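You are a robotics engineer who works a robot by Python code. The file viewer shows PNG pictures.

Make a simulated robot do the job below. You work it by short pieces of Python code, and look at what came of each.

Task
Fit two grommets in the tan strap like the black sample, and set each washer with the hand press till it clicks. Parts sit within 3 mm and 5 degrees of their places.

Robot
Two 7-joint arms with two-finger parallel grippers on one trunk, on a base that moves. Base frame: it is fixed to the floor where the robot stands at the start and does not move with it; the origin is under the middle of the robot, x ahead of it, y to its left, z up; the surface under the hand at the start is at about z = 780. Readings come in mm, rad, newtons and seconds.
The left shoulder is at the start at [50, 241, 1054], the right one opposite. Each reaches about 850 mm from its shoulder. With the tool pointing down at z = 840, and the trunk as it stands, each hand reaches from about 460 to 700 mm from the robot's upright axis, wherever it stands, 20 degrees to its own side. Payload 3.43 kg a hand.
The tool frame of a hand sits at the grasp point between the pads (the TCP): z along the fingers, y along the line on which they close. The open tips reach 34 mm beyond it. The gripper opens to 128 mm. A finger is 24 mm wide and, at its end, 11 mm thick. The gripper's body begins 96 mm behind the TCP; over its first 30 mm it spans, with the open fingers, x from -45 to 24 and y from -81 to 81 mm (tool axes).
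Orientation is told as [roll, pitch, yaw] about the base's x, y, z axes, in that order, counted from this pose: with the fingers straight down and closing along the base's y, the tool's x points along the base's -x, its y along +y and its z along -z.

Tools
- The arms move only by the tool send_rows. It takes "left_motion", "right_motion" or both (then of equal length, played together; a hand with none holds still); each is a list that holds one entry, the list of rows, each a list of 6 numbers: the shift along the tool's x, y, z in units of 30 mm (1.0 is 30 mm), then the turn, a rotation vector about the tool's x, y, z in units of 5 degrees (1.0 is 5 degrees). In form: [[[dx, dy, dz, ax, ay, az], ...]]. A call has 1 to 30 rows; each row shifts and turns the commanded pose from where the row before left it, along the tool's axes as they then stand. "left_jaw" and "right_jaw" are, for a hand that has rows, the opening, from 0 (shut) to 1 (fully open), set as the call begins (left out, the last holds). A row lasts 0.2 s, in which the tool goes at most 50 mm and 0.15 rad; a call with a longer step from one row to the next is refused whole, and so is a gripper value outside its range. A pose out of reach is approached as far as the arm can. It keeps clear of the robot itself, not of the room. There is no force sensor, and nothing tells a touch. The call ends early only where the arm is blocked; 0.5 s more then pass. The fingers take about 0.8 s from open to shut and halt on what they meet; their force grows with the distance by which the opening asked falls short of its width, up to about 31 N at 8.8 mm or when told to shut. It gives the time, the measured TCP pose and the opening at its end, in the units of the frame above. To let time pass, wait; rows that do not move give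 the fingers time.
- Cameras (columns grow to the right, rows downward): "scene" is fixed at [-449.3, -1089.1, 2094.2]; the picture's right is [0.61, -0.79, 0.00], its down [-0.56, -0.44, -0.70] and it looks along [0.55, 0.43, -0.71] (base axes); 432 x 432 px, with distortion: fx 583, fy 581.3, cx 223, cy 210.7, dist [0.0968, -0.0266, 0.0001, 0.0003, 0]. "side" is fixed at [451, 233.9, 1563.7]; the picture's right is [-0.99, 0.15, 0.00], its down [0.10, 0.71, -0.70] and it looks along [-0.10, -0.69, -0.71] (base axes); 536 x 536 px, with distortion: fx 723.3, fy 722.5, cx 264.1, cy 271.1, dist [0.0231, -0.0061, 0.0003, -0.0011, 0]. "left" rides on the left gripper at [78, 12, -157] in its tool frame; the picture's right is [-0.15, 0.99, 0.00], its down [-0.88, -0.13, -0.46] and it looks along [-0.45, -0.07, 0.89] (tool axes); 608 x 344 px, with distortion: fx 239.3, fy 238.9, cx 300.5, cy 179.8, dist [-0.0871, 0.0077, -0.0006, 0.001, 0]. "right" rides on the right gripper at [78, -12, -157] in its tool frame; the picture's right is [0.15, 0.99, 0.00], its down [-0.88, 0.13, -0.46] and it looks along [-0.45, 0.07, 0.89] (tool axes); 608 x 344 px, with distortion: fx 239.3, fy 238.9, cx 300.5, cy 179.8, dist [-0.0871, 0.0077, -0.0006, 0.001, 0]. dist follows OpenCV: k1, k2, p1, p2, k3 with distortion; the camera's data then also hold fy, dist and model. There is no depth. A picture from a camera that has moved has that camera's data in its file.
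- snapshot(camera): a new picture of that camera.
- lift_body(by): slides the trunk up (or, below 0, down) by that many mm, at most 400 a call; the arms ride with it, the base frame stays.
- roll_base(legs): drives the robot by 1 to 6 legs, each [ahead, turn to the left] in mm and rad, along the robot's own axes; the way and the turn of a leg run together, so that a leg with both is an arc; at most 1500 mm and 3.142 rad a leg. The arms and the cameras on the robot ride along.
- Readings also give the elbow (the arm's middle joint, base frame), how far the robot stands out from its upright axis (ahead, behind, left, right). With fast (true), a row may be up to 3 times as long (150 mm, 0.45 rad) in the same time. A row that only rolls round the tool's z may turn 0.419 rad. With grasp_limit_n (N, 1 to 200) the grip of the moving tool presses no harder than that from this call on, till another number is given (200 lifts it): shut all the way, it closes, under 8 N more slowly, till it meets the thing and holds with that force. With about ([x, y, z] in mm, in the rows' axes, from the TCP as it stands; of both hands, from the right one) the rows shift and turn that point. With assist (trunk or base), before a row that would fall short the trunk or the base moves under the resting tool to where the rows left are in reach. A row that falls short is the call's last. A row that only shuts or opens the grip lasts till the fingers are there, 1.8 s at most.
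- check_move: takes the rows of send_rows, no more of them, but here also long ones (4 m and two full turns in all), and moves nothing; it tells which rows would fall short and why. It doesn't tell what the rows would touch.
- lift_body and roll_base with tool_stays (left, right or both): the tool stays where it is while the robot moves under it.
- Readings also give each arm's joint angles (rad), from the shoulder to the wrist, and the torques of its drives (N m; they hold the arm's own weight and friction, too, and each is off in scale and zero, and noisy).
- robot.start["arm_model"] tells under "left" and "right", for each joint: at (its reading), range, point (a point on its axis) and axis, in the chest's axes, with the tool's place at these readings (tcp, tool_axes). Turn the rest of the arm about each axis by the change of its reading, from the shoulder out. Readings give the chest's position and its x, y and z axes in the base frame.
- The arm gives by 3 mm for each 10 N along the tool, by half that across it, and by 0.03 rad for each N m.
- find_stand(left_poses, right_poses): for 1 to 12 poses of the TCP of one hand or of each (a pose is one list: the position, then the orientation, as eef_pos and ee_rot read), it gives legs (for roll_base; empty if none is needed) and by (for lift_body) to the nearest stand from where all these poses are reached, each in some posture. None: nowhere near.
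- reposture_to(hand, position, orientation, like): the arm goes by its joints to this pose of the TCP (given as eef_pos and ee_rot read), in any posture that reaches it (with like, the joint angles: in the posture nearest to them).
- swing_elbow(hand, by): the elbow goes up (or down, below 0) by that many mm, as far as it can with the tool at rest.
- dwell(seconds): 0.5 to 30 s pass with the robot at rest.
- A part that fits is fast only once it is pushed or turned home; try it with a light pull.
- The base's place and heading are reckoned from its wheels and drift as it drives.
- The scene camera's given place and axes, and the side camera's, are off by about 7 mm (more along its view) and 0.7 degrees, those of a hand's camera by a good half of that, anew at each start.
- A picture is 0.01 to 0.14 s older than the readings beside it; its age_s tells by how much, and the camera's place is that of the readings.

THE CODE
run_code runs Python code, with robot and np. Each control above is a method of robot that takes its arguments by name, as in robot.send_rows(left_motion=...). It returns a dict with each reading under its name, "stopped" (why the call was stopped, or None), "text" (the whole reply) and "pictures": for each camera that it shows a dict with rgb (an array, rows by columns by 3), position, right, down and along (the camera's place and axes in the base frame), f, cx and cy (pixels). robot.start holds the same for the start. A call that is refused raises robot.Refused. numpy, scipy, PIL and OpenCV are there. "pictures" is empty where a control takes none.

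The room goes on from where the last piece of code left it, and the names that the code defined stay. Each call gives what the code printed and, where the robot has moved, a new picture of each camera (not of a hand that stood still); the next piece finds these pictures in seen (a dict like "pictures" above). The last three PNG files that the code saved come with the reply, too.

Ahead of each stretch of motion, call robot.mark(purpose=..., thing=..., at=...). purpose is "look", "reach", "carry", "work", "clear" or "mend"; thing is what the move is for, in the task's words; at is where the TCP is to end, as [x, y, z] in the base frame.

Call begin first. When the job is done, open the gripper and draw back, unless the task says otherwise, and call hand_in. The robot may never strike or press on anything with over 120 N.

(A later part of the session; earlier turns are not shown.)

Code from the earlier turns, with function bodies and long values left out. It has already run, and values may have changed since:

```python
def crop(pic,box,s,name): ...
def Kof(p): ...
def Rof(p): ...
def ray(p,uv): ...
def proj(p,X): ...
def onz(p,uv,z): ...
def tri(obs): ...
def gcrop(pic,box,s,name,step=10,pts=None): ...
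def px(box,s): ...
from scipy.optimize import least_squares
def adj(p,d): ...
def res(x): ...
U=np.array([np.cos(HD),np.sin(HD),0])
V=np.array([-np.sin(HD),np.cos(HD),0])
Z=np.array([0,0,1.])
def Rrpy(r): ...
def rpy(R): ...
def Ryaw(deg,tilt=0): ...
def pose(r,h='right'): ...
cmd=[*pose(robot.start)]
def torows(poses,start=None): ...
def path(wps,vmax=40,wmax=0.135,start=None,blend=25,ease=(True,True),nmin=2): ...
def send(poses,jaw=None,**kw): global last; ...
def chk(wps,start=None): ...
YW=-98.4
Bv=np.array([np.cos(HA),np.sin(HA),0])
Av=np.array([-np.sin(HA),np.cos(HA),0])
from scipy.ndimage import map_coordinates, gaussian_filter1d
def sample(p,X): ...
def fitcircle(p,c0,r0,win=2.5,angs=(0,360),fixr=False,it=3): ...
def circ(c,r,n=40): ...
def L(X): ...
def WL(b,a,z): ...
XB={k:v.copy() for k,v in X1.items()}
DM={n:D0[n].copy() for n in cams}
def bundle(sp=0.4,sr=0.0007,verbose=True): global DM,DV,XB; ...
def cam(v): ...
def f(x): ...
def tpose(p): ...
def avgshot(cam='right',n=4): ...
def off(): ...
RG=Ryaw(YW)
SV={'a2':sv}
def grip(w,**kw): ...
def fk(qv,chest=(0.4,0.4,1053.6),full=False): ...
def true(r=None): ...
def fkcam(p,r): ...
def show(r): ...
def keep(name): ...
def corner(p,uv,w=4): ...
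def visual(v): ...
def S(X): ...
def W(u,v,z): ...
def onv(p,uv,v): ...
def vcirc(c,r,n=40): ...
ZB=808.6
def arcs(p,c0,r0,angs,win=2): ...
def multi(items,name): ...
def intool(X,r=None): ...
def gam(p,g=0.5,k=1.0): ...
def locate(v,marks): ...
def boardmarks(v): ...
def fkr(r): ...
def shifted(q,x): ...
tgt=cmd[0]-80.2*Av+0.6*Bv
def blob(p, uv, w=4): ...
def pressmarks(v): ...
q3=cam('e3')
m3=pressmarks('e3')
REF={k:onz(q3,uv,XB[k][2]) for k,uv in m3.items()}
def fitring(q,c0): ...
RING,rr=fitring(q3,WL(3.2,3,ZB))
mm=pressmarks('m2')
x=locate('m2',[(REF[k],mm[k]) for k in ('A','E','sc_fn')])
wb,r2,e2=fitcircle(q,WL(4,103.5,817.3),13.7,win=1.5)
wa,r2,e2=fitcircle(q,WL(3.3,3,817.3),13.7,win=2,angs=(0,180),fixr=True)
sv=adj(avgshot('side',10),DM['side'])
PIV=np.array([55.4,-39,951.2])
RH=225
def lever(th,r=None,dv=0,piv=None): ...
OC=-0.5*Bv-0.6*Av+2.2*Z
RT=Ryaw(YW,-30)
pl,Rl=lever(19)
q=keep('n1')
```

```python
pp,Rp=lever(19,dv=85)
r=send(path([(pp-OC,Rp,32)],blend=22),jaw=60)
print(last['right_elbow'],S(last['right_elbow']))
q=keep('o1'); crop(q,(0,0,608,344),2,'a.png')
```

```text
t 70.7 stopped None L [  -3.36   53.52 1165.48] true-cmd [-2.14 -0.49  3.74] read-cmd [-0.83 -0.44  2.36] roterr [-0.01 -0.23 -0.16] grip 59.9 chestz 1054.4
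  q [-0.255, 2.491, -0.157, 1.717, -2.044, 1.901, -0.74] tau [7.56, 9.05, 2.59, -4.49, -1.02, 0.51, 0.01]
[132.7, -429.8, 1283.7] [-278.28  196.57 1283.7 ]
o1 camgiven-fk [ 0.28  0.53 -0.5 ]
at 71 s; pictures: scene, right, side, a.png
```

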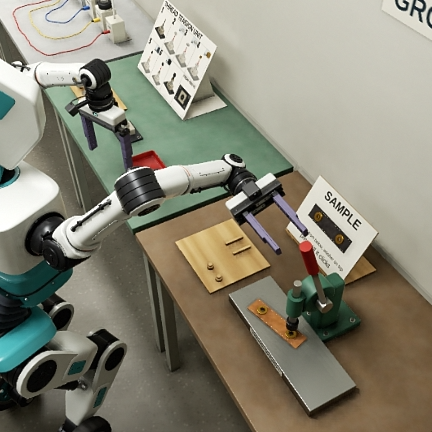

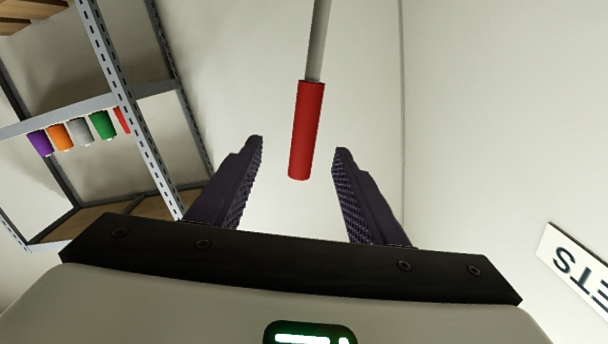

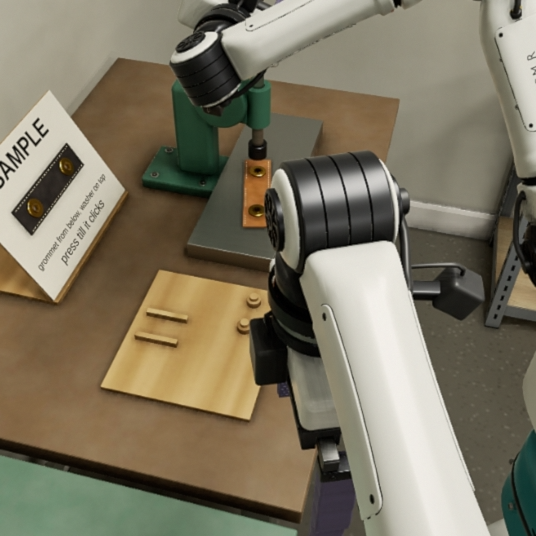

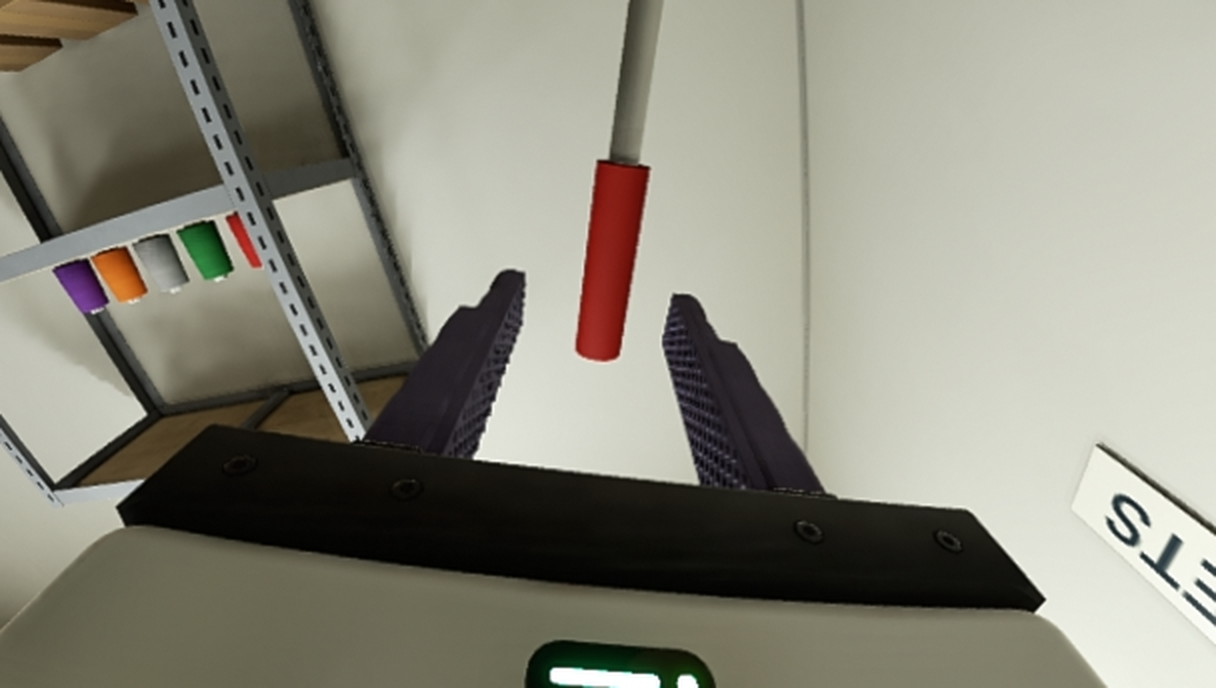

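```python
def rowcentres(p,rows,x0f,half,kind):
    out=[]
    for y in rows:
        xc=int(x0f(y)); I=p['rgb'][y,xc-half:xc+half+1].astype(float)
        if kind=='red': s=(I[:,0]-I[:,1])/np.maximum(I[:,0],20); m=np.clip((s-0.2)/0.3,0,1)
        else:
            g=np.abs(np.gradient(I.mean(1))); a=np.argmax(g[:half]); b=half+np.argmax(g[half:]); m=np.zeros(len(g)); m[a:b+1]=1
        out.append(((m*np.arange(xc-half,xc+half+1)).sum()/m.sum(),y,m.sum()))
    return np.array(out)
hc=rowcentres(q,range(90,172,8),lambda y:311.5-(y-82)*13/95,20,'red'); rc=rowcentres(q,range(4,76,10),lambda y:322.5-y*10/80,14,'rod')
sc_=adj(avgshot('scene',8),DM['scene']); scc=rowcentres(sc_,range(254,269,2),lambda y:305.5+(y-246)*7.5/26,10,'red')
sd=rowcentres(SV['j1'],range(3,52,6),lambda y:258.5-y*19.5/55,9,'rod')
print(hc,rc,scc,sd,sep='\n')
def lvres(x):
    v,th,du=x; t=np.radians(th); l=-np.sin(t)*U+np.cos(t)*Z; o=W(55.4+du,v,951.2); r=[]
    for p,pts,sg in((q,hc,0.7),(q,rc,1.0),(sc_,scc,1.2),(SV['j1'],sd,1.2)):
        for u_,v_,_ in pts:
            oo,d=ray(p,(u_,v_)); n=np.cross(d,l); r.append((oo-o)@n/np.linalg.norm(n)/sg)
    return np.r_[r,du/1.0]
s=least_squares(lvres,[-39,19,0]); print(s.x,s.fun)
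v_,TH0,du=s.x; PIV=np.array([55.4+du,v_,951.2])
for uv in((311.5,82),(298.5,178)):
    X=S(onv(q,uv,v_)); print(X,np.hypot(X[0]-PIV[0],X[2]-PIV[2]))
e=px((270,230),9); X=S(onv(sc_,e(322,147),v_)); print('top',X,np.hypot(X[0]-PIV[0],X[2]-PIV[2]))
for vv in(-46,-50,-54): print(S(onv(sc_,e(517,695),vv)))
gcrop(sc_,(270,230,370,350),9,'c.png',pts=proj(sc_,[lever(TH0,rr)[0] for rr in range(1,280,10)]))
SC0=sc_; SV['o1']=adj(avgshot('side',10),DM['side']); gcrop(gam(SV['o1'],0.8,1.3),(230,70,285,225),7,'b.png')
```

```text
[[310.19  90.    26.32]
 [308.85  98.    25.78]
 [307.74 106.    25.62]
 [306.79 114.    25.41]
 [305.61 122.    24.94]
 [304.42 130.    24.25]
 [303.5  138.    24.  ]
 [302.28 146.    23.55]
 [301.1  154.    23.19]
 [300.   162.    23.  ]
 [298.96 170.    22.92]]
[[322.    4.   19. ]
 [320.5  14.   18. ]
 [319.   24.   17. ]
 [318.   34.   17. ]
 [316.5  44.   18. ]
 [315.   54.   17. ]
 [314.   64.   17. ]
 [312.   74.   17. ]]
[[306.96 254.    13.43]
 [307.66 256.    13.64]
 [308.53 258.    13.88]
 [308.94 260.    13.36]
 [309.6  262.    13.73]
 [310.34 264.    13.92]
 [311.15 266.    14.11]
 [311.9  268.    14.11]]
[[257.    3.   11. ]
 [255.    9.   11. ]
 [253.   15.   11. ]
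 [251.   21.   11. ]
 [249.   27.   11. ]
 [247.   33.   11. ]
 [245.   39.   11. ]
 [243.   45.   11. ]
 [240.5  51.   10. ]]
[-35.86  17.81  -0.1 ] [-0.38 -0.05 -0.02 -0.22 -0.09  0.05 -0.18  0.01  0.16  0.19  0.12 -0.24 -0.14 -0.04 -0.36 -0.26 -0.15 -0.48  0.08 -0.43 -0.32  0.1  -0.26 -0.21
 -0.01  0.29  0.51  0.19  0.22  0.26  0.3   0.33  0.37  0.41  0.45 -0.09 -0.1 ]
[   2.85  -35.86 1115.93] 172.87387344610318
[ -27.79  -35.86 1211.72] 273.44859331859436
top [ -24.47  -35.86 1203.49] 264.5981248776819
[ 60.73 -46.   946.82]
[ 56.59 -50.   954.61]
[ 52.45 -54.   962.41]
at 71 s; pictures: c.png, b.png
```

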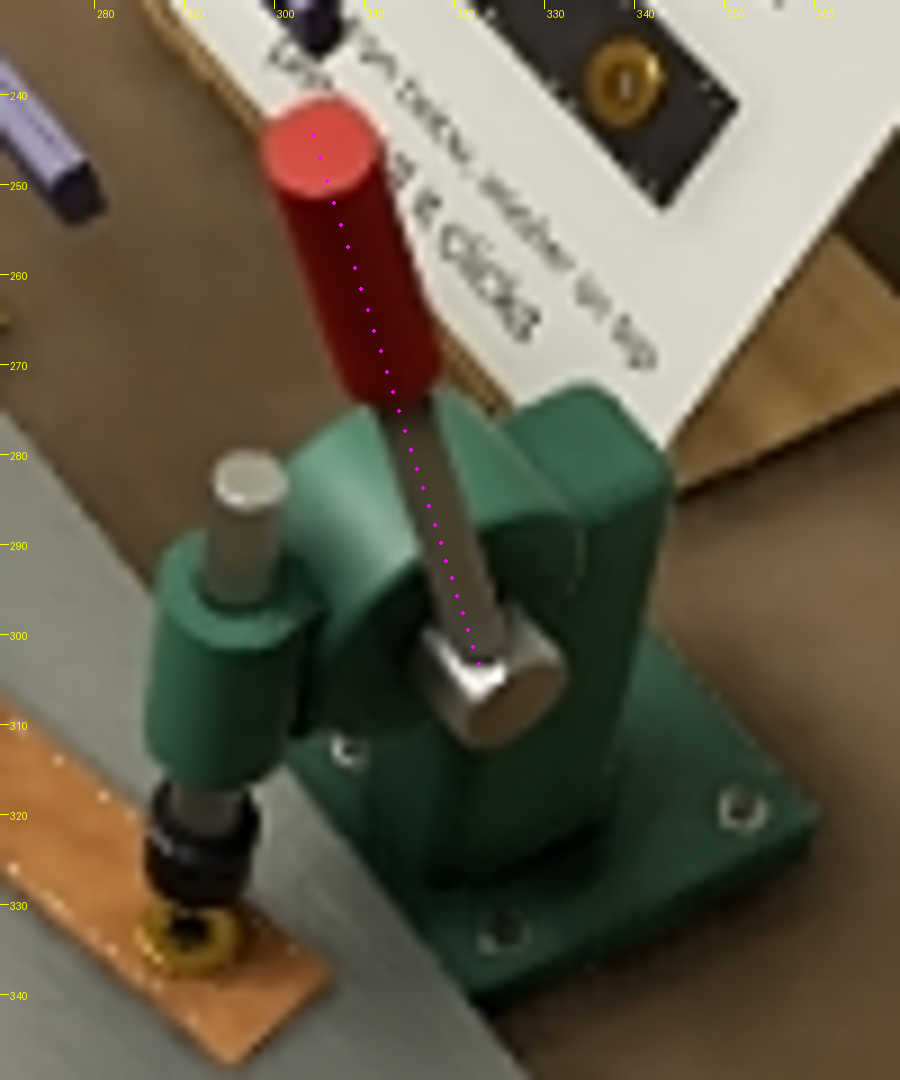

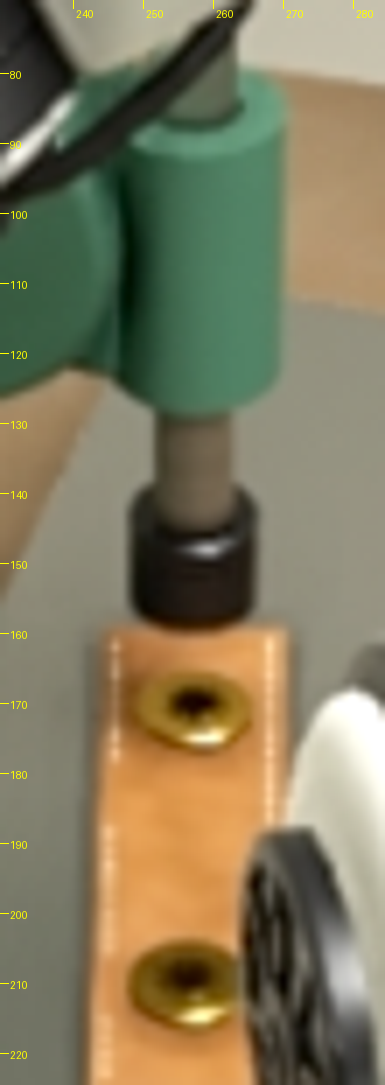

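```python
PIV=np.array([55.3,-35.9,951.5]); RH=236
OC=-1.2*Bv-0.3*Av+2.8*Z
def lv(th,dv=0): 
    p,R=lever(th,dv=dv); return p-OC,R
print(chk([lv(TH0,30),lv(TH0)]+[lv(a) for a in(25,35,50,65,80,95,105)]))
robot.mark(purpose='reach',thing='hand press lever',at=[float(x) for x in lever(TH0)[0]])
r=send(path([(*lv(TH0,45),20),(*lv(TH0),14)],blend=16))
q=keep('o2')
r=grip(0,grasp_limit_n=200)
def lstate(r=None):
    r=r or last; out=[]
    for p in (true(r)[0],pose(r)[0]-0.6*Bv-0.5*Av,cmd[0]+OC):
        X=S(p); out.append((round(float(np.degrees(np.arctan2(PIV[0]-X[0],X[2]-PIV[2]))),2),round(float(np.hypot(PIV[0]-X[0],X[2]-PIV[2])),1),round(float(X[1]),1)))
    print('  lever (deg,r,v) fk/read/cmd',out,'elbow',S(r['right_elbow'])); return out
lstate()
q=keep('o3'); multi([(cam('o2'),(230,60,370,245),4,None),(q,(230,60,370,245),4,None)],'a.png')
```

```text
every row is in reach
t 72.3 stopped None L [ -22.46  -26.85 1176.4 ] true-cmd [-1.67 -1.21  3.02] read-cmd [-1.58 -1.52  2.12] roterr [ 0.02 -0.33 -0.1 ] grip 59.9 chestz 1054.4
  q [-0.152, 2.426, -0.34, 1.609, -2.159, 1.719, -0.852] tau [6.9, 10.35, 2.85, -4.52, -1.08, 0.52, 0.04]
o2 camgiven-fk [ 0.82 -0.24 -1.86]
t 73.3 stopped None L [ -22.46  -26.85 1176.4 ] true-cmd [-1.67 -1.21  3.02] read-cmd [-1.3  -1.37  2.12] roterr [ 0.04 -0.28 -0.1 ] grip 25.7 chestz 1054.4
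  q [-0.152, 2.426, -0.34, 1.609, -2.159, 1.719, -0.853] tau [6.21, 10.94, 2.66, -4.32, -0.81, 0.6, 0.04]
  lever (deg,r,v) fk/read/cmd [(17.85, 236.3, -36.9), (17.93, 235.4, -37.6), (17.81, 236.0, -35.9)] elbow [-300.08  167.63 1279.5 ]
o3 camgiven-fk [ 0.96 -0.05 -1.74]
at 73 s; pictures: scene, right, side, a.png
```

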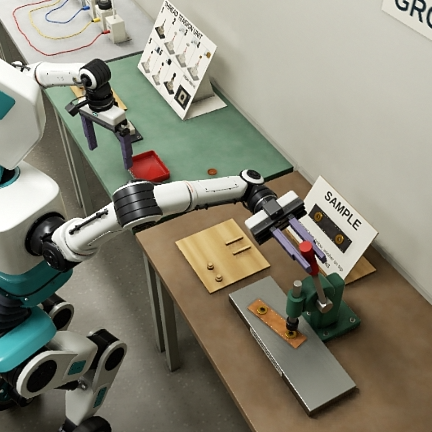

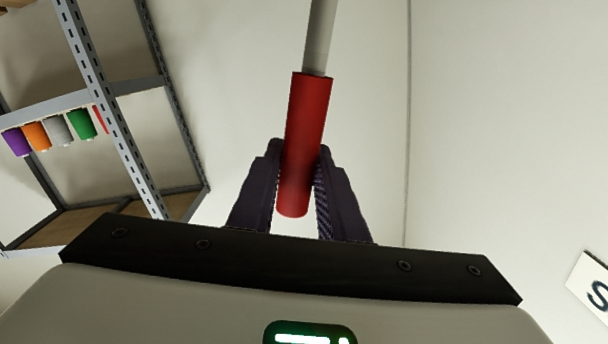

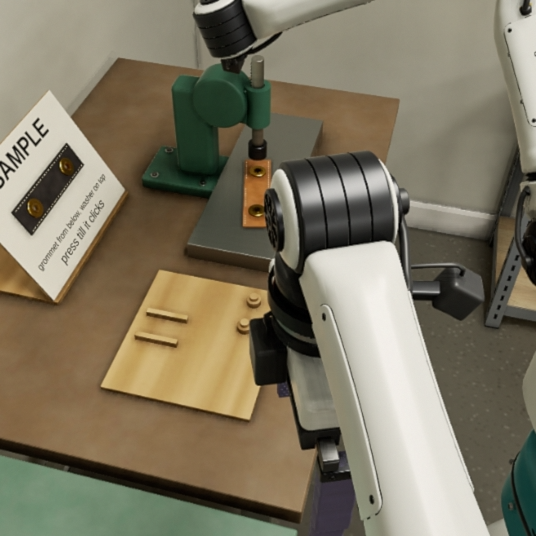

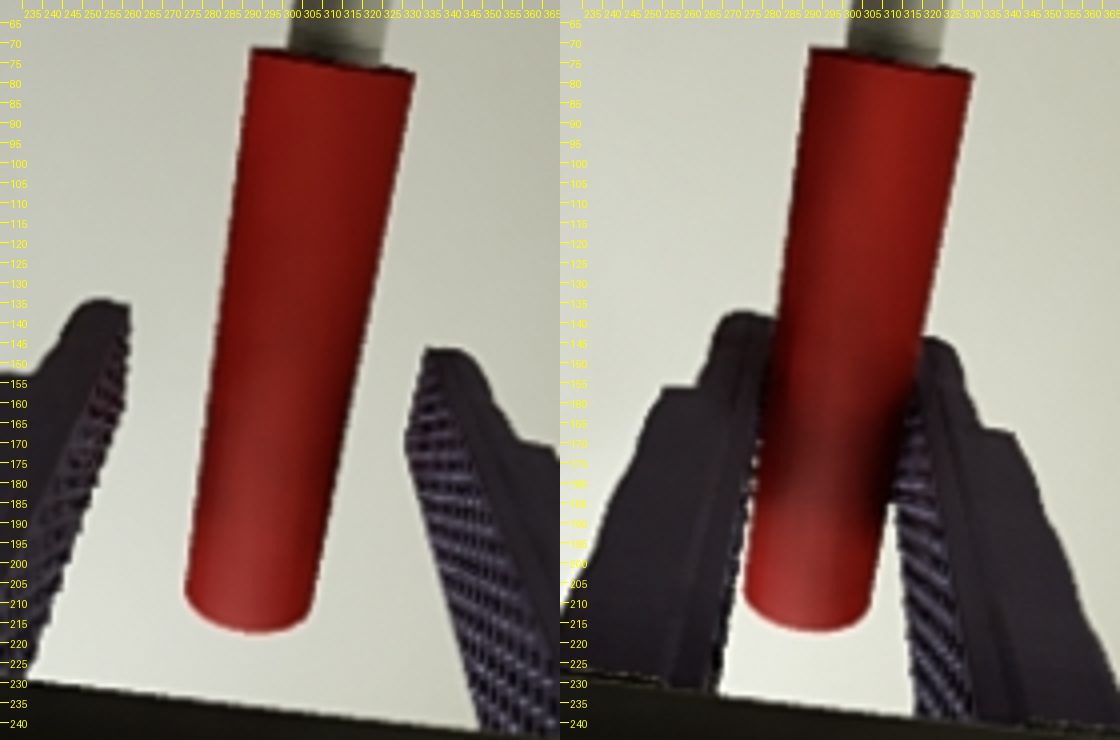

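```python
SV['rest']=adj(avgshot('side',10),DM['side'])
cur=TH0
def arc(th1,step=5.0,ease=True):
    global cur
    n=max(2,int(np.ceil(abs(th1-cur)/step*(1.5 if ease else 1)))); s=np.arange(1,n+1)/n
    if ease: s=s*s*(3-2*s)
    r=send([lv(cur+(th1-cur)*x) for x in s]); cur=th1; lstate(); return r
robot.mark(purpose='work',thing='hand press lever',at=[float(x) for x in lever(70)[0]])
r=arc(44)
SV['44']=adj(avgshot('side',10),DM['side'])
multi([(gam(SV['rest'],0.8,1.3),(235,45,285,190),7,None),(gam(SV['44'],0.8,1.3),(235,45,285,190),7,None)],'a.png')
def ramprof(p,z0,z1,r=0):
    zz=np.arange(z0,z1,0.1); o=np.array(p['position'])-RING; o[2]=0; o/=np.linalg.norm(o); sdir=np.cross(Z,o)
    X=np.array([[RING[0],RING[1],z] for z in zz])[:,None,:]+o*r+np.linspace(-3,3,7)[None,:,None]*sdir
    return zz,sample(p,X).mean(1)
def edges(p,z0,z1,r):
    zz,I=ramprof(p,z0,z1,r); g=np.gradient(gaussian_filter1d(I.mean(1),5)); k=np.abs(g).argmax(); return round(zz[k],1),round(g[k],2)
for k in('rest','44'): print(k,'die bottom',edges(SV[k],822,858,14.5),'ram top',edges(SV[k],995,1035,-10))
```

```text
t 75.4 stopped None L [-111.55   -2.48 1121.19] true-cmd [-2.15 -0.58  2.73] read-cmd [-2.47  0.34  1.34] roterr [-0.33 -0.48  0.13] grip 25.7 chestz 1054.3
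  q [0.19, 2.356, -0.586, 2.039, -2.297, 1.888, -0.22] tau [3.85, 9.93, 2.95, -3.06, -0.35, 1.28, -0.08]
  lever (deg,r,v) fk/read/cmd [(44.16, 236.5, -36.4), (44.57, 236.2, -36.2), (44.0, 236.0, -35.9)] elbow [-359.79  118.8  1264.6 ]
rest die bottom (np.float64(849.3), np.float64(-2.2)) ram top (np.float64(1010.8), np.float64(2.97))
44 die bottom (np.float64(856.7), np.float64(-1.53)) ram top (np.float64(1005.1), np.float64(-1.64))
at 75 s; pictures: scene, right, side, a.png
```

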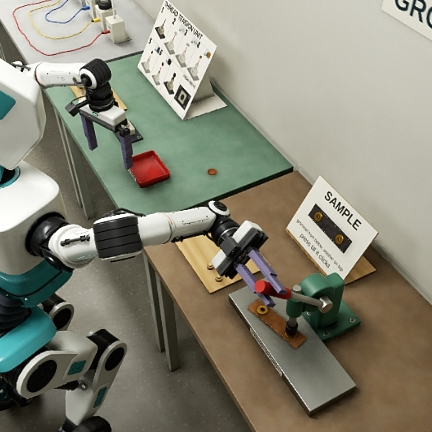

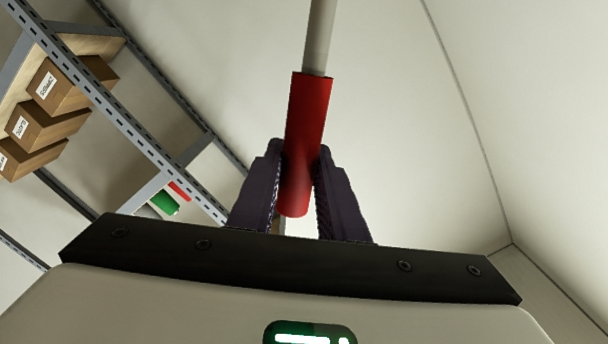

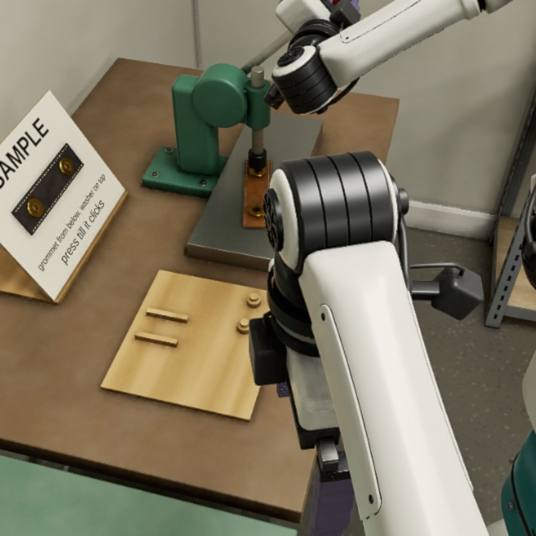

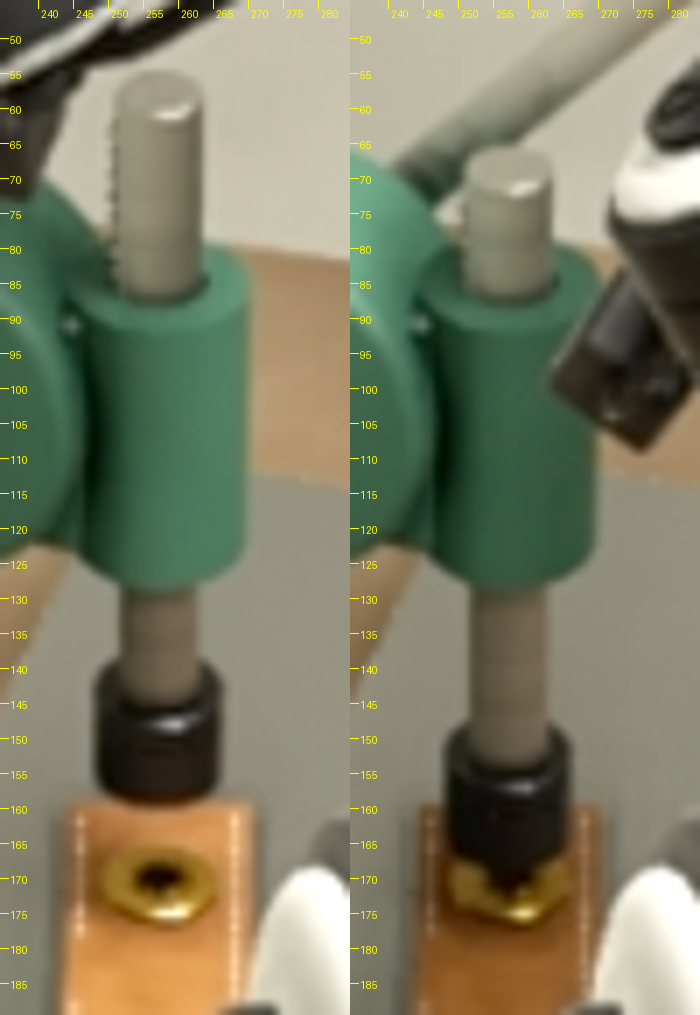

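```python
def hl(p,y0,y1,x0=256,x1=263):
    I=p['rgb'][y0:y1,x0:x1].astype(float).mean(2).mean(1); k=I.argmax(); w=np.clip(I[k-2:k+3]-max(I[k-2],I[k+2]),0,None); return y0+(w*np.arange(k-2,k+3)).sum()/w.sum()
def zof(p,y,r):
    zz=np.arange(800,1050,0.05); o=np.array(p['position'])-RING; o[2]=0; o/=np.linalg.norm(o)
    v=proj(p,np.array([[RING[0],RING[1],z] for z in zz])+o*r)[:,1]; return zz[np.abs(v-y).argmin()]
def ramdrop(p,guess):
    a=zof(p,hl(SV['rest'],55,66),9); b=zof(p,hl(SV['rest'],143,153),14)
    ya=int(60.6+guess*0.565); yb=int(147.9+guess*0.475)
    return round(a-zof(p,hl(p,ya-4,ya+6),9),2),round(b-zof(p,hl(p,yb-4,yb+6),14),2)
print(ramdrop(SV['44'],19))
def wrench(r,r0):
    p,R,pts,axs=fk(r['right_joint angles'],full=True); J=np.cross(axs,p-pts)/1000
    d=np.array(r['right_joint torques'])-np.array(r0['right_joint torques']); t=np.radians(cur); tau=-np.cos(t)*U-np.sin(t)*Z
    j=J@tau; w=np.array([.3,.3,.6,1,2,2,2]); return round(float((j*w*w)@d/((j*w)@(j*w))),1)
r=arc(58.5,step=4); R58=r
SV['58']=adj(avgshot('side',10),DM['side']); print(ramdrop(SV['58'],29.3))
multi([(gam(SV['58'],0.7,1.3),(235,60,285,190),8,None)],'a.png')
```

```text
Traceback (most recent call last):
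  File "code54", line 11, in <module>
    print(ramdrop(SV['44'],19))
          ~~~~~~~^^^^^^^^^^^^^
  File "code54", line 10, in ramdrop
    return round(a-zof(p,hl(p,ya-4,ya+6),9),2),round(b-zof(p,hl(p,yb-4,yb+6),14),2)
                                                             ~~^^^^^^^^^^^^^
  File "code54", line 3, in hl
    I=p['rgb'][y0:y1,x0:x1].astype(float).mean(2).mean(1); k=I.argmax(); w=np.clip(I[k-2:k+3]-max(I[k-2],I[k+2]),0,None); return y0+(w*np.arange(k-2,k+3)).sum()/w.sum()
                                                                                                                                     ~^~~~~~~~~~~~~~~~~~~
ValueError: operands could not be broadcast together with shapes (0,) (5,)
at 75 s; pictures: none, as the robot has not moved
```

```python
def hl(p,y0,y1,x0=257,x1=262):
    I=p['rgb'][y0-3:y1+3,x0:x1].astype(float).mean(2).mean(1); c=I[2:-2]-(I[:-4]+I[4:])/2; k=c[1:-1].argmax()+1
    return y0-1+k+0.5*(c[k-1]-c[k+1])/(c[k-1]-2*c[k]+c[k+1])
print(ramdrop(SV['44'],19))
def wrench(r,r0):
    p,R,pts,axs=fk(r['right_joint angles'],full=True); J=np.cross(axs,p-pts)/1000
    d=np.array(r['right_joint torques'])-np.array(r0['right_joint torques']); t=np.radians(cur); tau=-np.cos(t)*U-np.sin(t)*Z
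    j=J@tau; w=np.array([.3,.3,.6,1,2,2,2]); return round(float((j*w*w)@d/((j*w)@(j*w))),1)
r=arc(58.5,step=4); R58=r
SV['58']=adj(avgshot('side',10),DM['side'])
multi([(gam(SV['58'],0.7,1.3),(235,60,285,190),8,None)],'a.png')
print(ramdrop(SV['58'],29.3))
```

```text
(np.float64(16.9), np.float64(17.75))
t 77.0 stopped None L [-147.41    6.79 1074.89] true-cmd [-1.99 -0.96  2.88] read-cmd [-1.85 -0.28  1.09] roterr [-0.4  -0.42  0.09] grip 25.7 chestz 1054.6
  q [0.199, 2.363, -0.733, 2.192, -2.307, 1.895, 0.23] tau [2.18, 10.12, 2.89, -2.39, -0.11, 1.2, -0.12]
  lever (deg,r,v) fk/read/cmd [(58.56, 236.5, -36.7), (58.99, 236.0, -36.7), (58.5, 236.0, -35.9)] elbow [-362.7   114.93 1262.4 ]
(np.float64(27.15), np.float64(27.65))
at 77 s; pictures: scene, right, side, a.png
```

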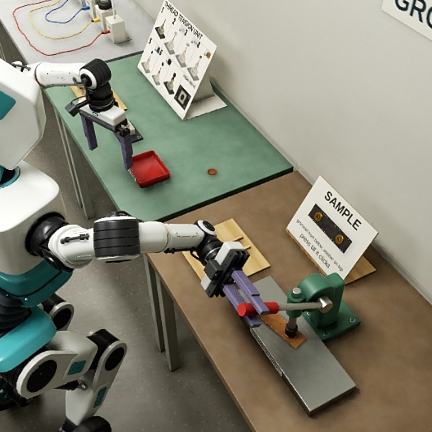

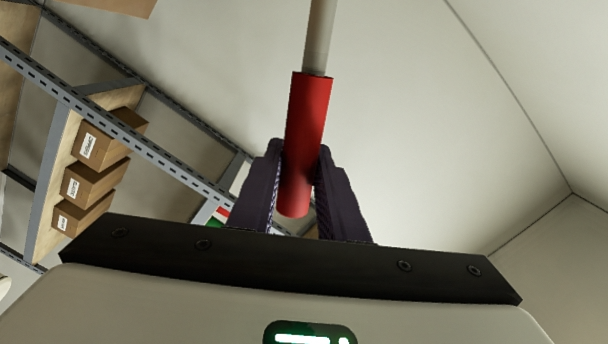

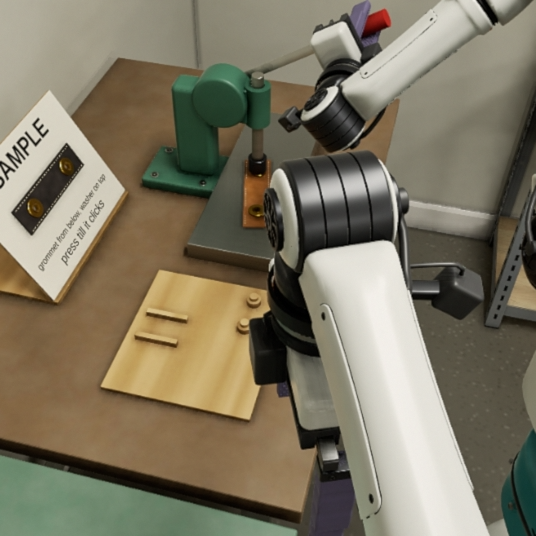

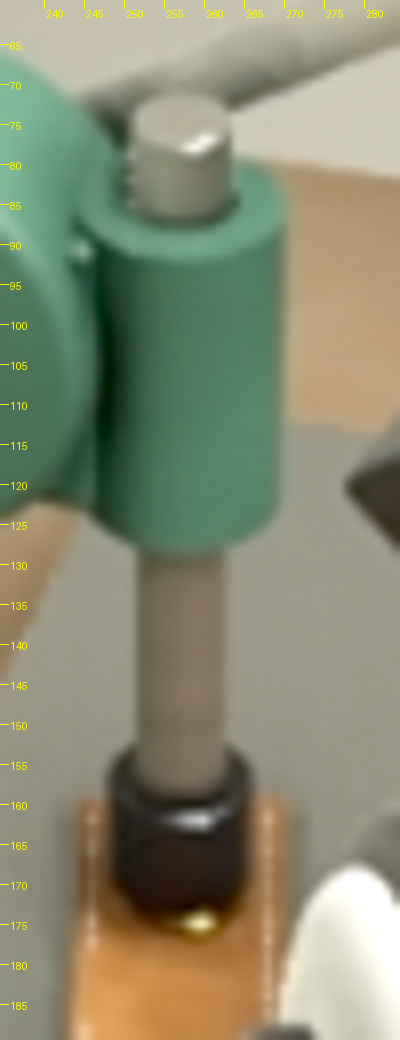

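```python
def probe(th,step=1.5):
    r=arc(th,step=step); p=adj(avgshot('side',8),DM['side']); SV[th]=p
    print('  ram drop',ramdrop(p,min(31,(th-TH0)*0.673)),'force by torques',wrench(r,R58)); return r
r=probe(64)
multi([(gam(SV['58'],0.7,1.3),(240,140,275,190),14,None),(gam(SV[64],0.7,1.3),(240,140,275,190),14,None)],'a.png')
```

```text
t 78.6 stopped None L [-157.18    9.5  1054.97] true-cmd [-1.24 -1.07  2.81] read-cmd [-0.28  0.02  1.34] roterr [-0.25 -0.46  0.1 ] grip 25.7 chestz 1054.7
  q [0.157, 2.363, -0.771, 2.229, -2.3, 1.883, 0.419] tau [2.2, 10.06, 1.94, -1.73, 0.12, 1.07, -0.11]
  lever (deg,r,v) fk/read/cmd [(63.98, 235.9, -36.7), (64.28, 235.1, -36.0), (64.0, 236.0, -35.9)] elbow [-354.18  120.68 1265.1 ]
  ram drop (np.float64(30.45), np.float64(31.4)) force by torques 1.6
at 79 s; pictures: scene, right, side, a.png
```

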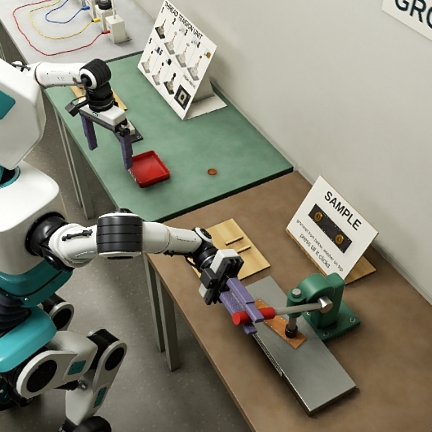

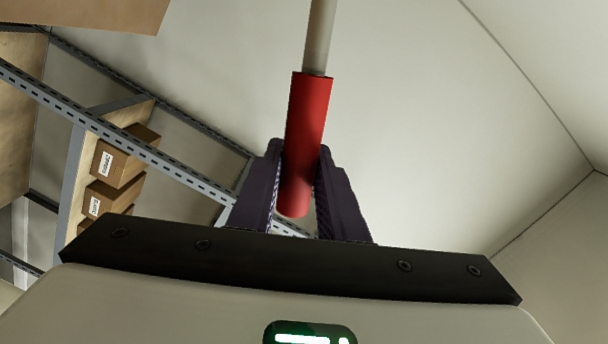

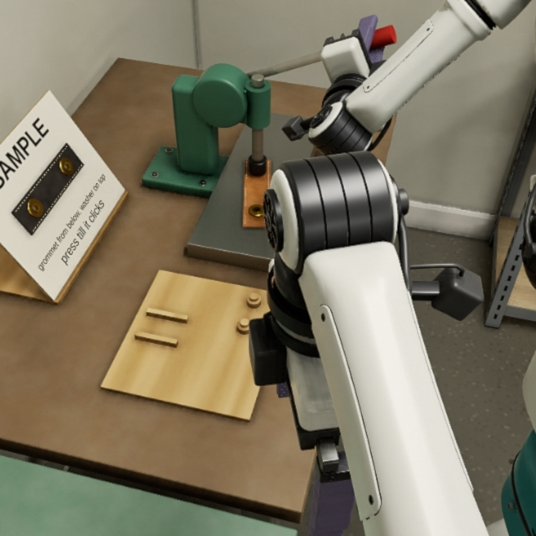

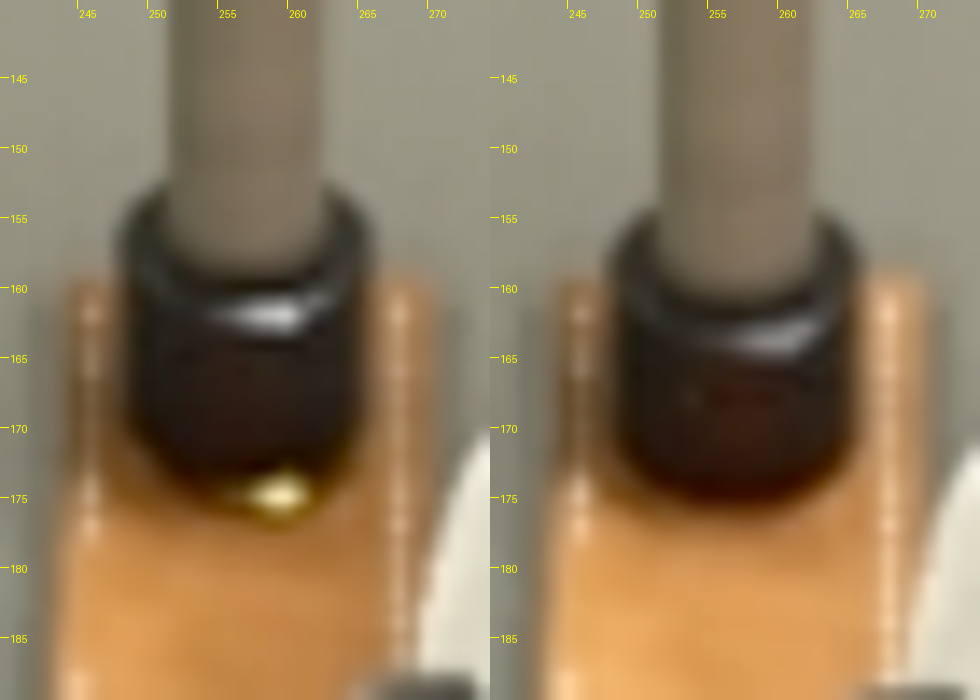

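```python
r=probe(65.5,1.0)
```

```text
t 79.5 stopped None L [-159.45    9.78 1051.12] true-cmd [-0.97 -1.47  4.55] read-cmd [-0.03 -0.9   3.23] roterr [-0.14 -0.03  0.1 ] grip 25.7 chestz 1054.8
  q [0.159, 2.354, -0.782, 2.236, -2.309, 1.89, 0.449] tau [1.92, 8.36, 1.86, -1.92, 0.47, 0.69, 0.12]
  lever (deg,r,v) fk/read/cmd [(65.06, 236.3, -37.0), (65.32, 235.4, -36.8), (65.5, 236.0, -35.9)] elbow [-358.75  117.4  1263.3 ]
  ram drop (np.float64(31.25), np.float64(31.85)) force by torques 3.3
at 80 s; pictures: scene, right, side
```

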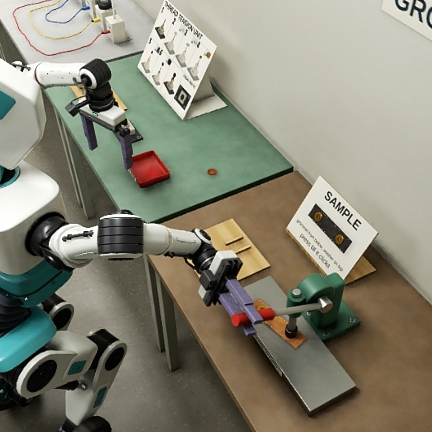

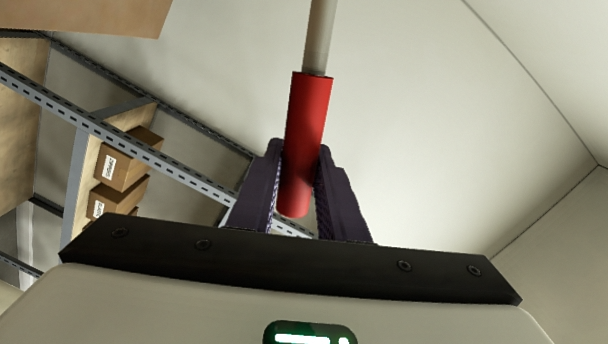

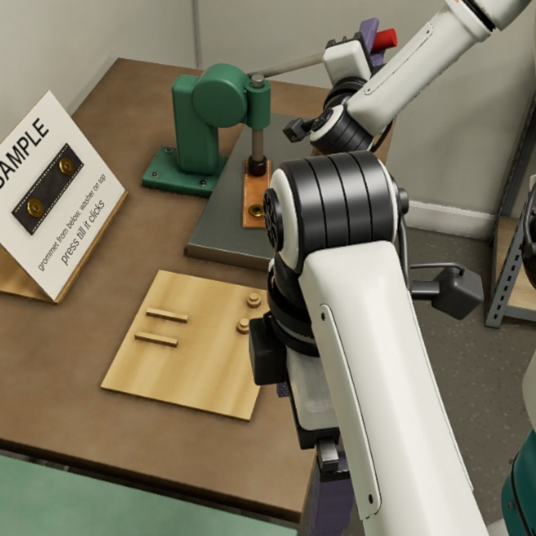

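```python
r=probe(67,1.0); print(r['text'])
```

```text
t 80.3 stopped None L [-161.8    10.5  1045.36] true-cmd [-0.91 -1.39  4.44] read-cmd [-0.05 -0.89  1.09] roterr [-0.32 -0.24  0.11] grip 25.7 chestz 1054.6
  q [0.161, 2.339, -0.794, 2.244, -2.321, 1.902, 0.494] tau [2.23, 9.6, 1.92, -1.59, 0.61, 1.14, -0.08]
  lever (deg,r,v) fk/read/cmd [(66.58, 236.1, -36.9), (67.31, 234.6, -36.8), (67.0, 236.0, -35.9)] elbow [-352.94  114.79 1259.4 ]
  ram drop (np.float64(32.55), np.float64(32.4)) force by torques 3.1
clock: 80.3
left_eef_pos: [367.6, -61.2, 1062.1]
left_ee_rot: [-0.001, 0.0, 0.0]
left_grip_width: 128.0
left_joint angles: [2.005, -0.019, -1.281, 1.344, -1.185, 1.918, -1.644]
left_joint torques: [11.56, 1.64, 5.3, -1.91, -0.14, 0.11, 0.08]
left_elbow: [327.8, 216.7, 1189.2]
right_eef_pos: [148.2, -690.1, 1042.0]
right_ee_rot: [1.571, -0.398, 2.736]
right_grip_width: 25.7
right_joint angles: [0.161, 2.339, -0.794, 2.244, -2.321, 1.902, 0.494]
right_joint torques: [2.23, 9.6, 1.92, -1.59, 0.61, 1.14, -0.08]
right_elbow: [31.7, -475.2, 1259.4]
right joints allow a turn about the tool's z of: [2.618, -3.665]
trunk travel left (down, up): [-225.0, 176.0]
robot x, y, heading: [-0.5, 2.4, -0.001]
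stands out: [413.0, 280.0, 295.0, 729.0]
chest position: [0.2, 0.0, 1054.6]
chest axes: [[1.0, -0.0001, -0.0002], [0.0001, 1.0, 0.0004], [0.0002, -0.0004, 1.0]]
at 80 s; pictures: scene, right, side
```

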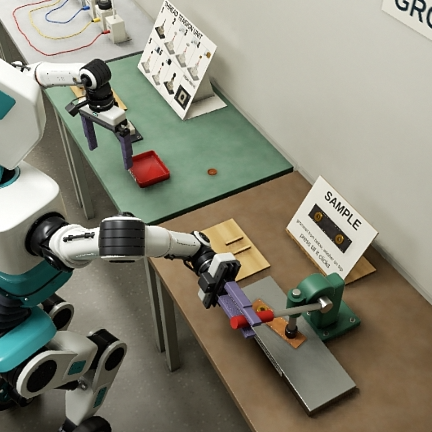

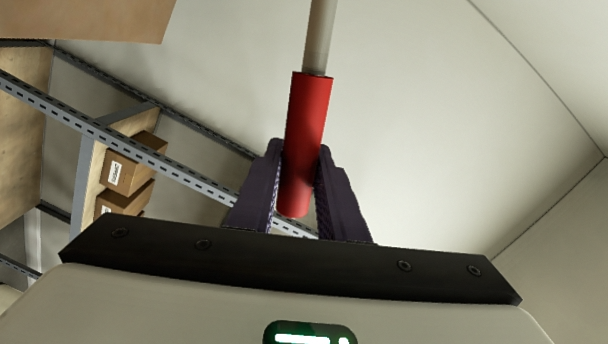

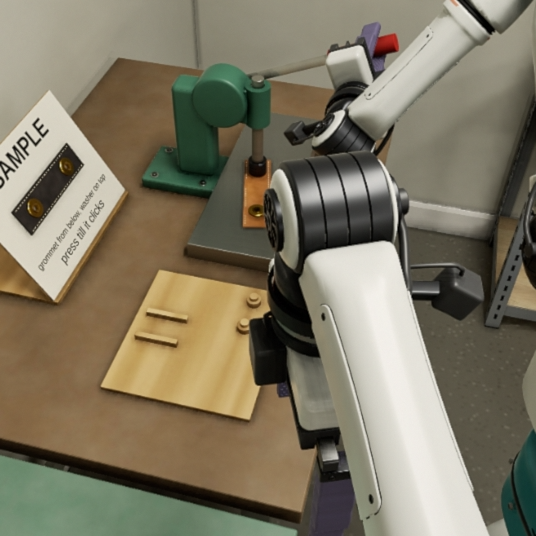

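```python
r=probe(68.5,1.0)
multi([(gam(SV[k],0.7,1.3),(240,145,275,185),9,None) for k in (64,65.5,67,68.5)],'a.png')
```

```text
t 81.4 stopped None L [-163.31   10.18 1040.85] true-cmd [-0.17 -2.32  5.66] read-cmd [ 1.89 -1.34  6.41] roterr [-0.16  0.55  0.21] grip 25.7 chestz 1054.3
  q [0.106, 2.365, -0.794, 2.248, -2.297, 1.868, 0.557] tau [2.17, 6.48, 0.53, -0.24, 1.69, 0.36, 0.47]
  lever (deg,r,v) fk/read/cmd [(67.72, 235.7, -37.6), (67.43, 234.8, -36.7), (68.5, 236.0, -35.9)] elbow [-347.08  125.17 1264.2 ]
  ram drop (np.float64(32.8), np.float64(33.3)) force by torques 9.0
at 82 s; pictures: scene, side, a.png
```

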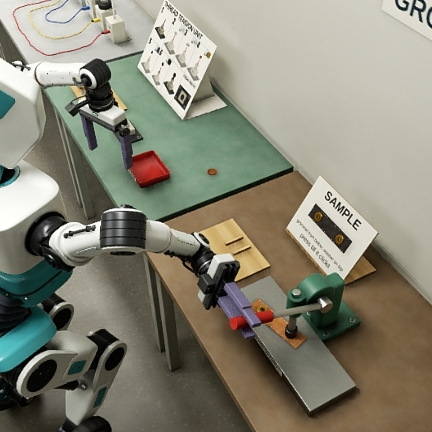

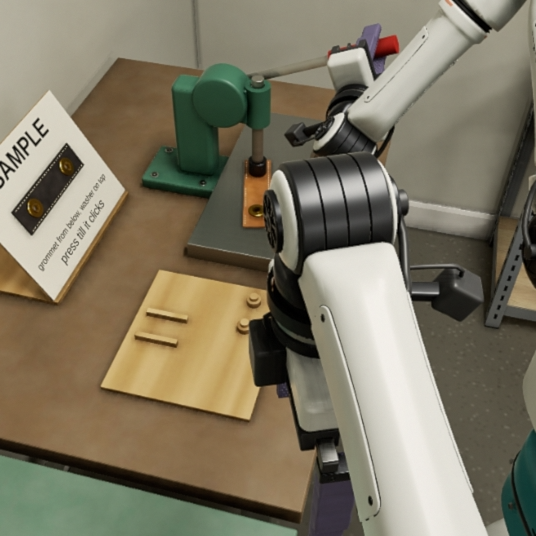

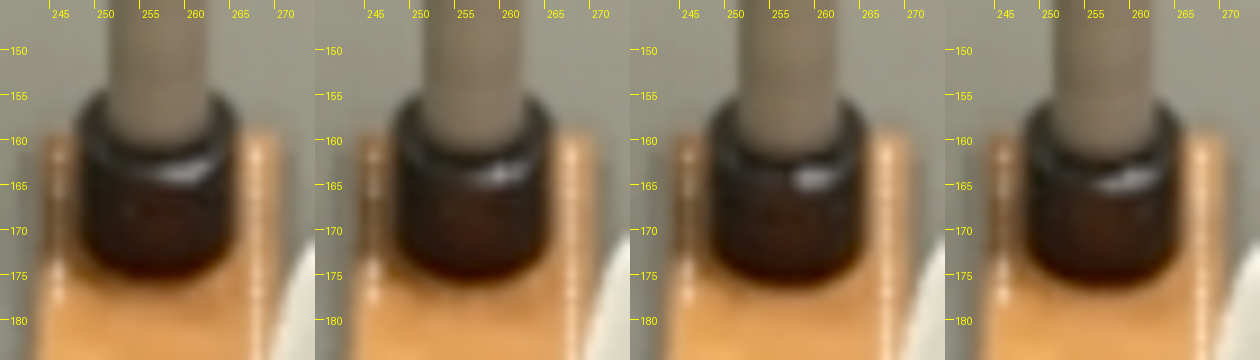

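```python
r=probe(70,1.0)
```

```text
t 82.6 stopped None L [-163.71   10.01 1038.98] true-cmd [ 1.55 -3.05  9.56] read-cmd [ 2.77 -1.78 10.68] roterr [0.01 1.42 0.34] grip 26.0 chestz 1054.4
  q [0.105, 2.358, -0.799, 2.25, -2.306, 1.873, 0.574] tau [0.97, 1.64, -1.8, 2.23, 4.06, -0.71, 0.97]
  lever (deg,r,v) fk/read/cmd [(68.17, 235.3, -37.8), (67.88, 235.3, -36.9), (70.0, 236.0, -35.9)] elbow [-346.28  125.08 1265.9 ]
  ram drop (np.float64(32.85), np.float64(33.5)) force by torques 20.3
at 83 s; pictures: scene, side
```

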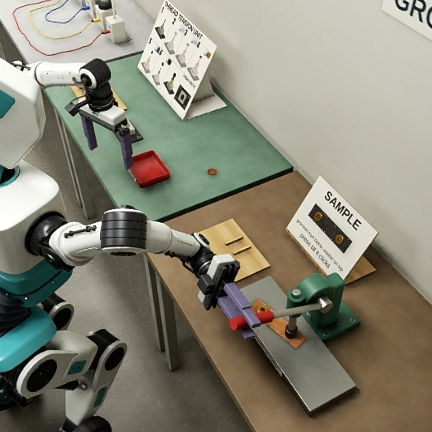

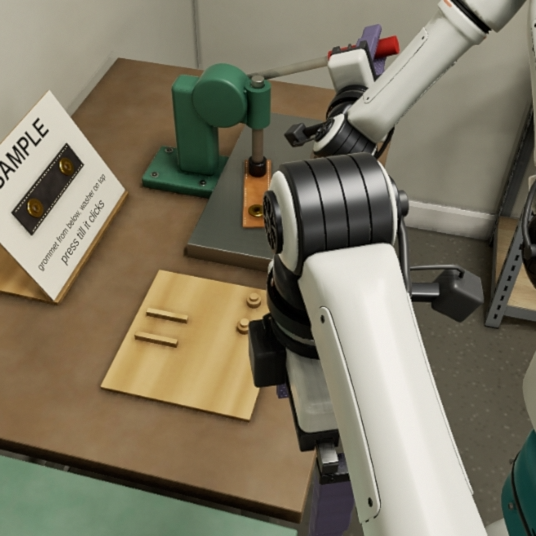

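```python
r=probe(71.4,1.0); print(r['text'][-420:])
```

```text
t 83.4 stopped None L [-163.82    9.4  1038.05] true-cmd [ 3.28 -4.16 14.07] read-cmd [ 4.13 -2.45 14.83] roterr [-0.48  1.51  0.5 ] grip 26.6 chestz 1055.3
  q [0.103, 2.347, -0.805, 2.25, -2.321, 1.883, 0.606] tau [0.9, -2.0, -3.05, 5.28, 6.24, -2.14, 1.01]
  lever (deg,r,v) fk/read/cmd [(68.38, 234.9, -38.5), (68.21, 235.2, -37.2), (71.4, 236.0, -35.9)] elbow [-346.18  122.08 1261.3 ]
  ram drop (np.float64(32.85), np.float64(33.65)) force by torques 31.8
 0.606]
right_joint torques: [0.9, -2.0, -3.05, 5.28, 6.24, -2.14, 1.01]
right_elbow: [40.8, -471.2, 1261.3]
right joints allow a turn about the tool's z of: [2.443, -3.84]
trunk travel left (down, up): [-225.0, 176.0]
robot x, y, heading: [-0.5, 2.3, -0.001]
stands out: [414.0, 280.0, 296.0, 728.0]
chest position: [1.1, 0.5, 1055.3]
chest axes: [[1.0, 0.0002, -0.0011], [-0.0002, 1.0, -0.0015], [0.0011, 0.0015, 1.0]]
at 83 s; pictures: scene, side
```

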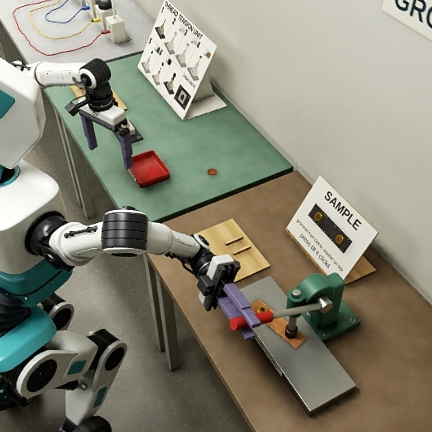

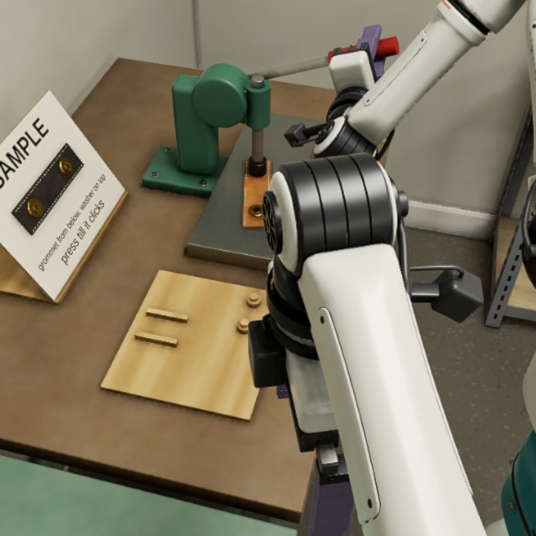

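```python
robot.mark(purpose='work',thing='hand press lever',at=[float(x) for x in lever(TH0)[0]])
r=arc(TH0+0.2,step=6.5)
robot.mark(purpose='clear',thing='hand press lever',at=[float(x) for x in lever(TH0,dv=85)[0]])
r=grip(58)
SV['p1']=adj(avgshot('side',10),DM['side']); print(ramdrop(SV['p1'],0))
multi([(gam(SV['rest'],0.8,1.3),(238,150,278,230),12,None),(gam(SV['p1'],0.8,1.3),(238,150,278,230),12,None)],'a.png')
```

```text
t 86.2 stopped None L [ -24.98  -26.55 1175.16] true-cmd [-3.43 -1.11  2.03] read-cmd [-2.9  -0.    2.57] roterr [-0.02 -0.41 -0.47] grip 25.6 chestz 1054.0
  q [-0.14, 2.407, -0.33, 1.614, -2.178, 1.742, -0.855] tau [5.05, 9.89, 2.47, -3.56, -0.65, 0.38, 0.01]
  lever (deg,r,v) fk/read/cmd [(18.52, 235.9, -37.3), (18.53, 236.5, -36.7), (18.01, 236.0, -35.9)] elbow [-298.84  161.74 1273.1 ]
t 87.0 stopped None L [ -24.11  -26.81 1175.19] true-cmd [-2.57 -1.37  2.06] read-cmd [-2.74 -1.09  1.07] roterr [-0.05 -0.51  0.08] grip 57.7 chestz 1054.0
  q [-0.134, 2.407, -0.333, 1.62, -2.183, 1.735, -0.853] tau [6.46, 10.84, 2.93, -4.25, -1.1, 0.42, -0.01]
(np.float64(0.05), np.float64(0.0))
at 87 s; pictures: scene, right, side, a.png
```

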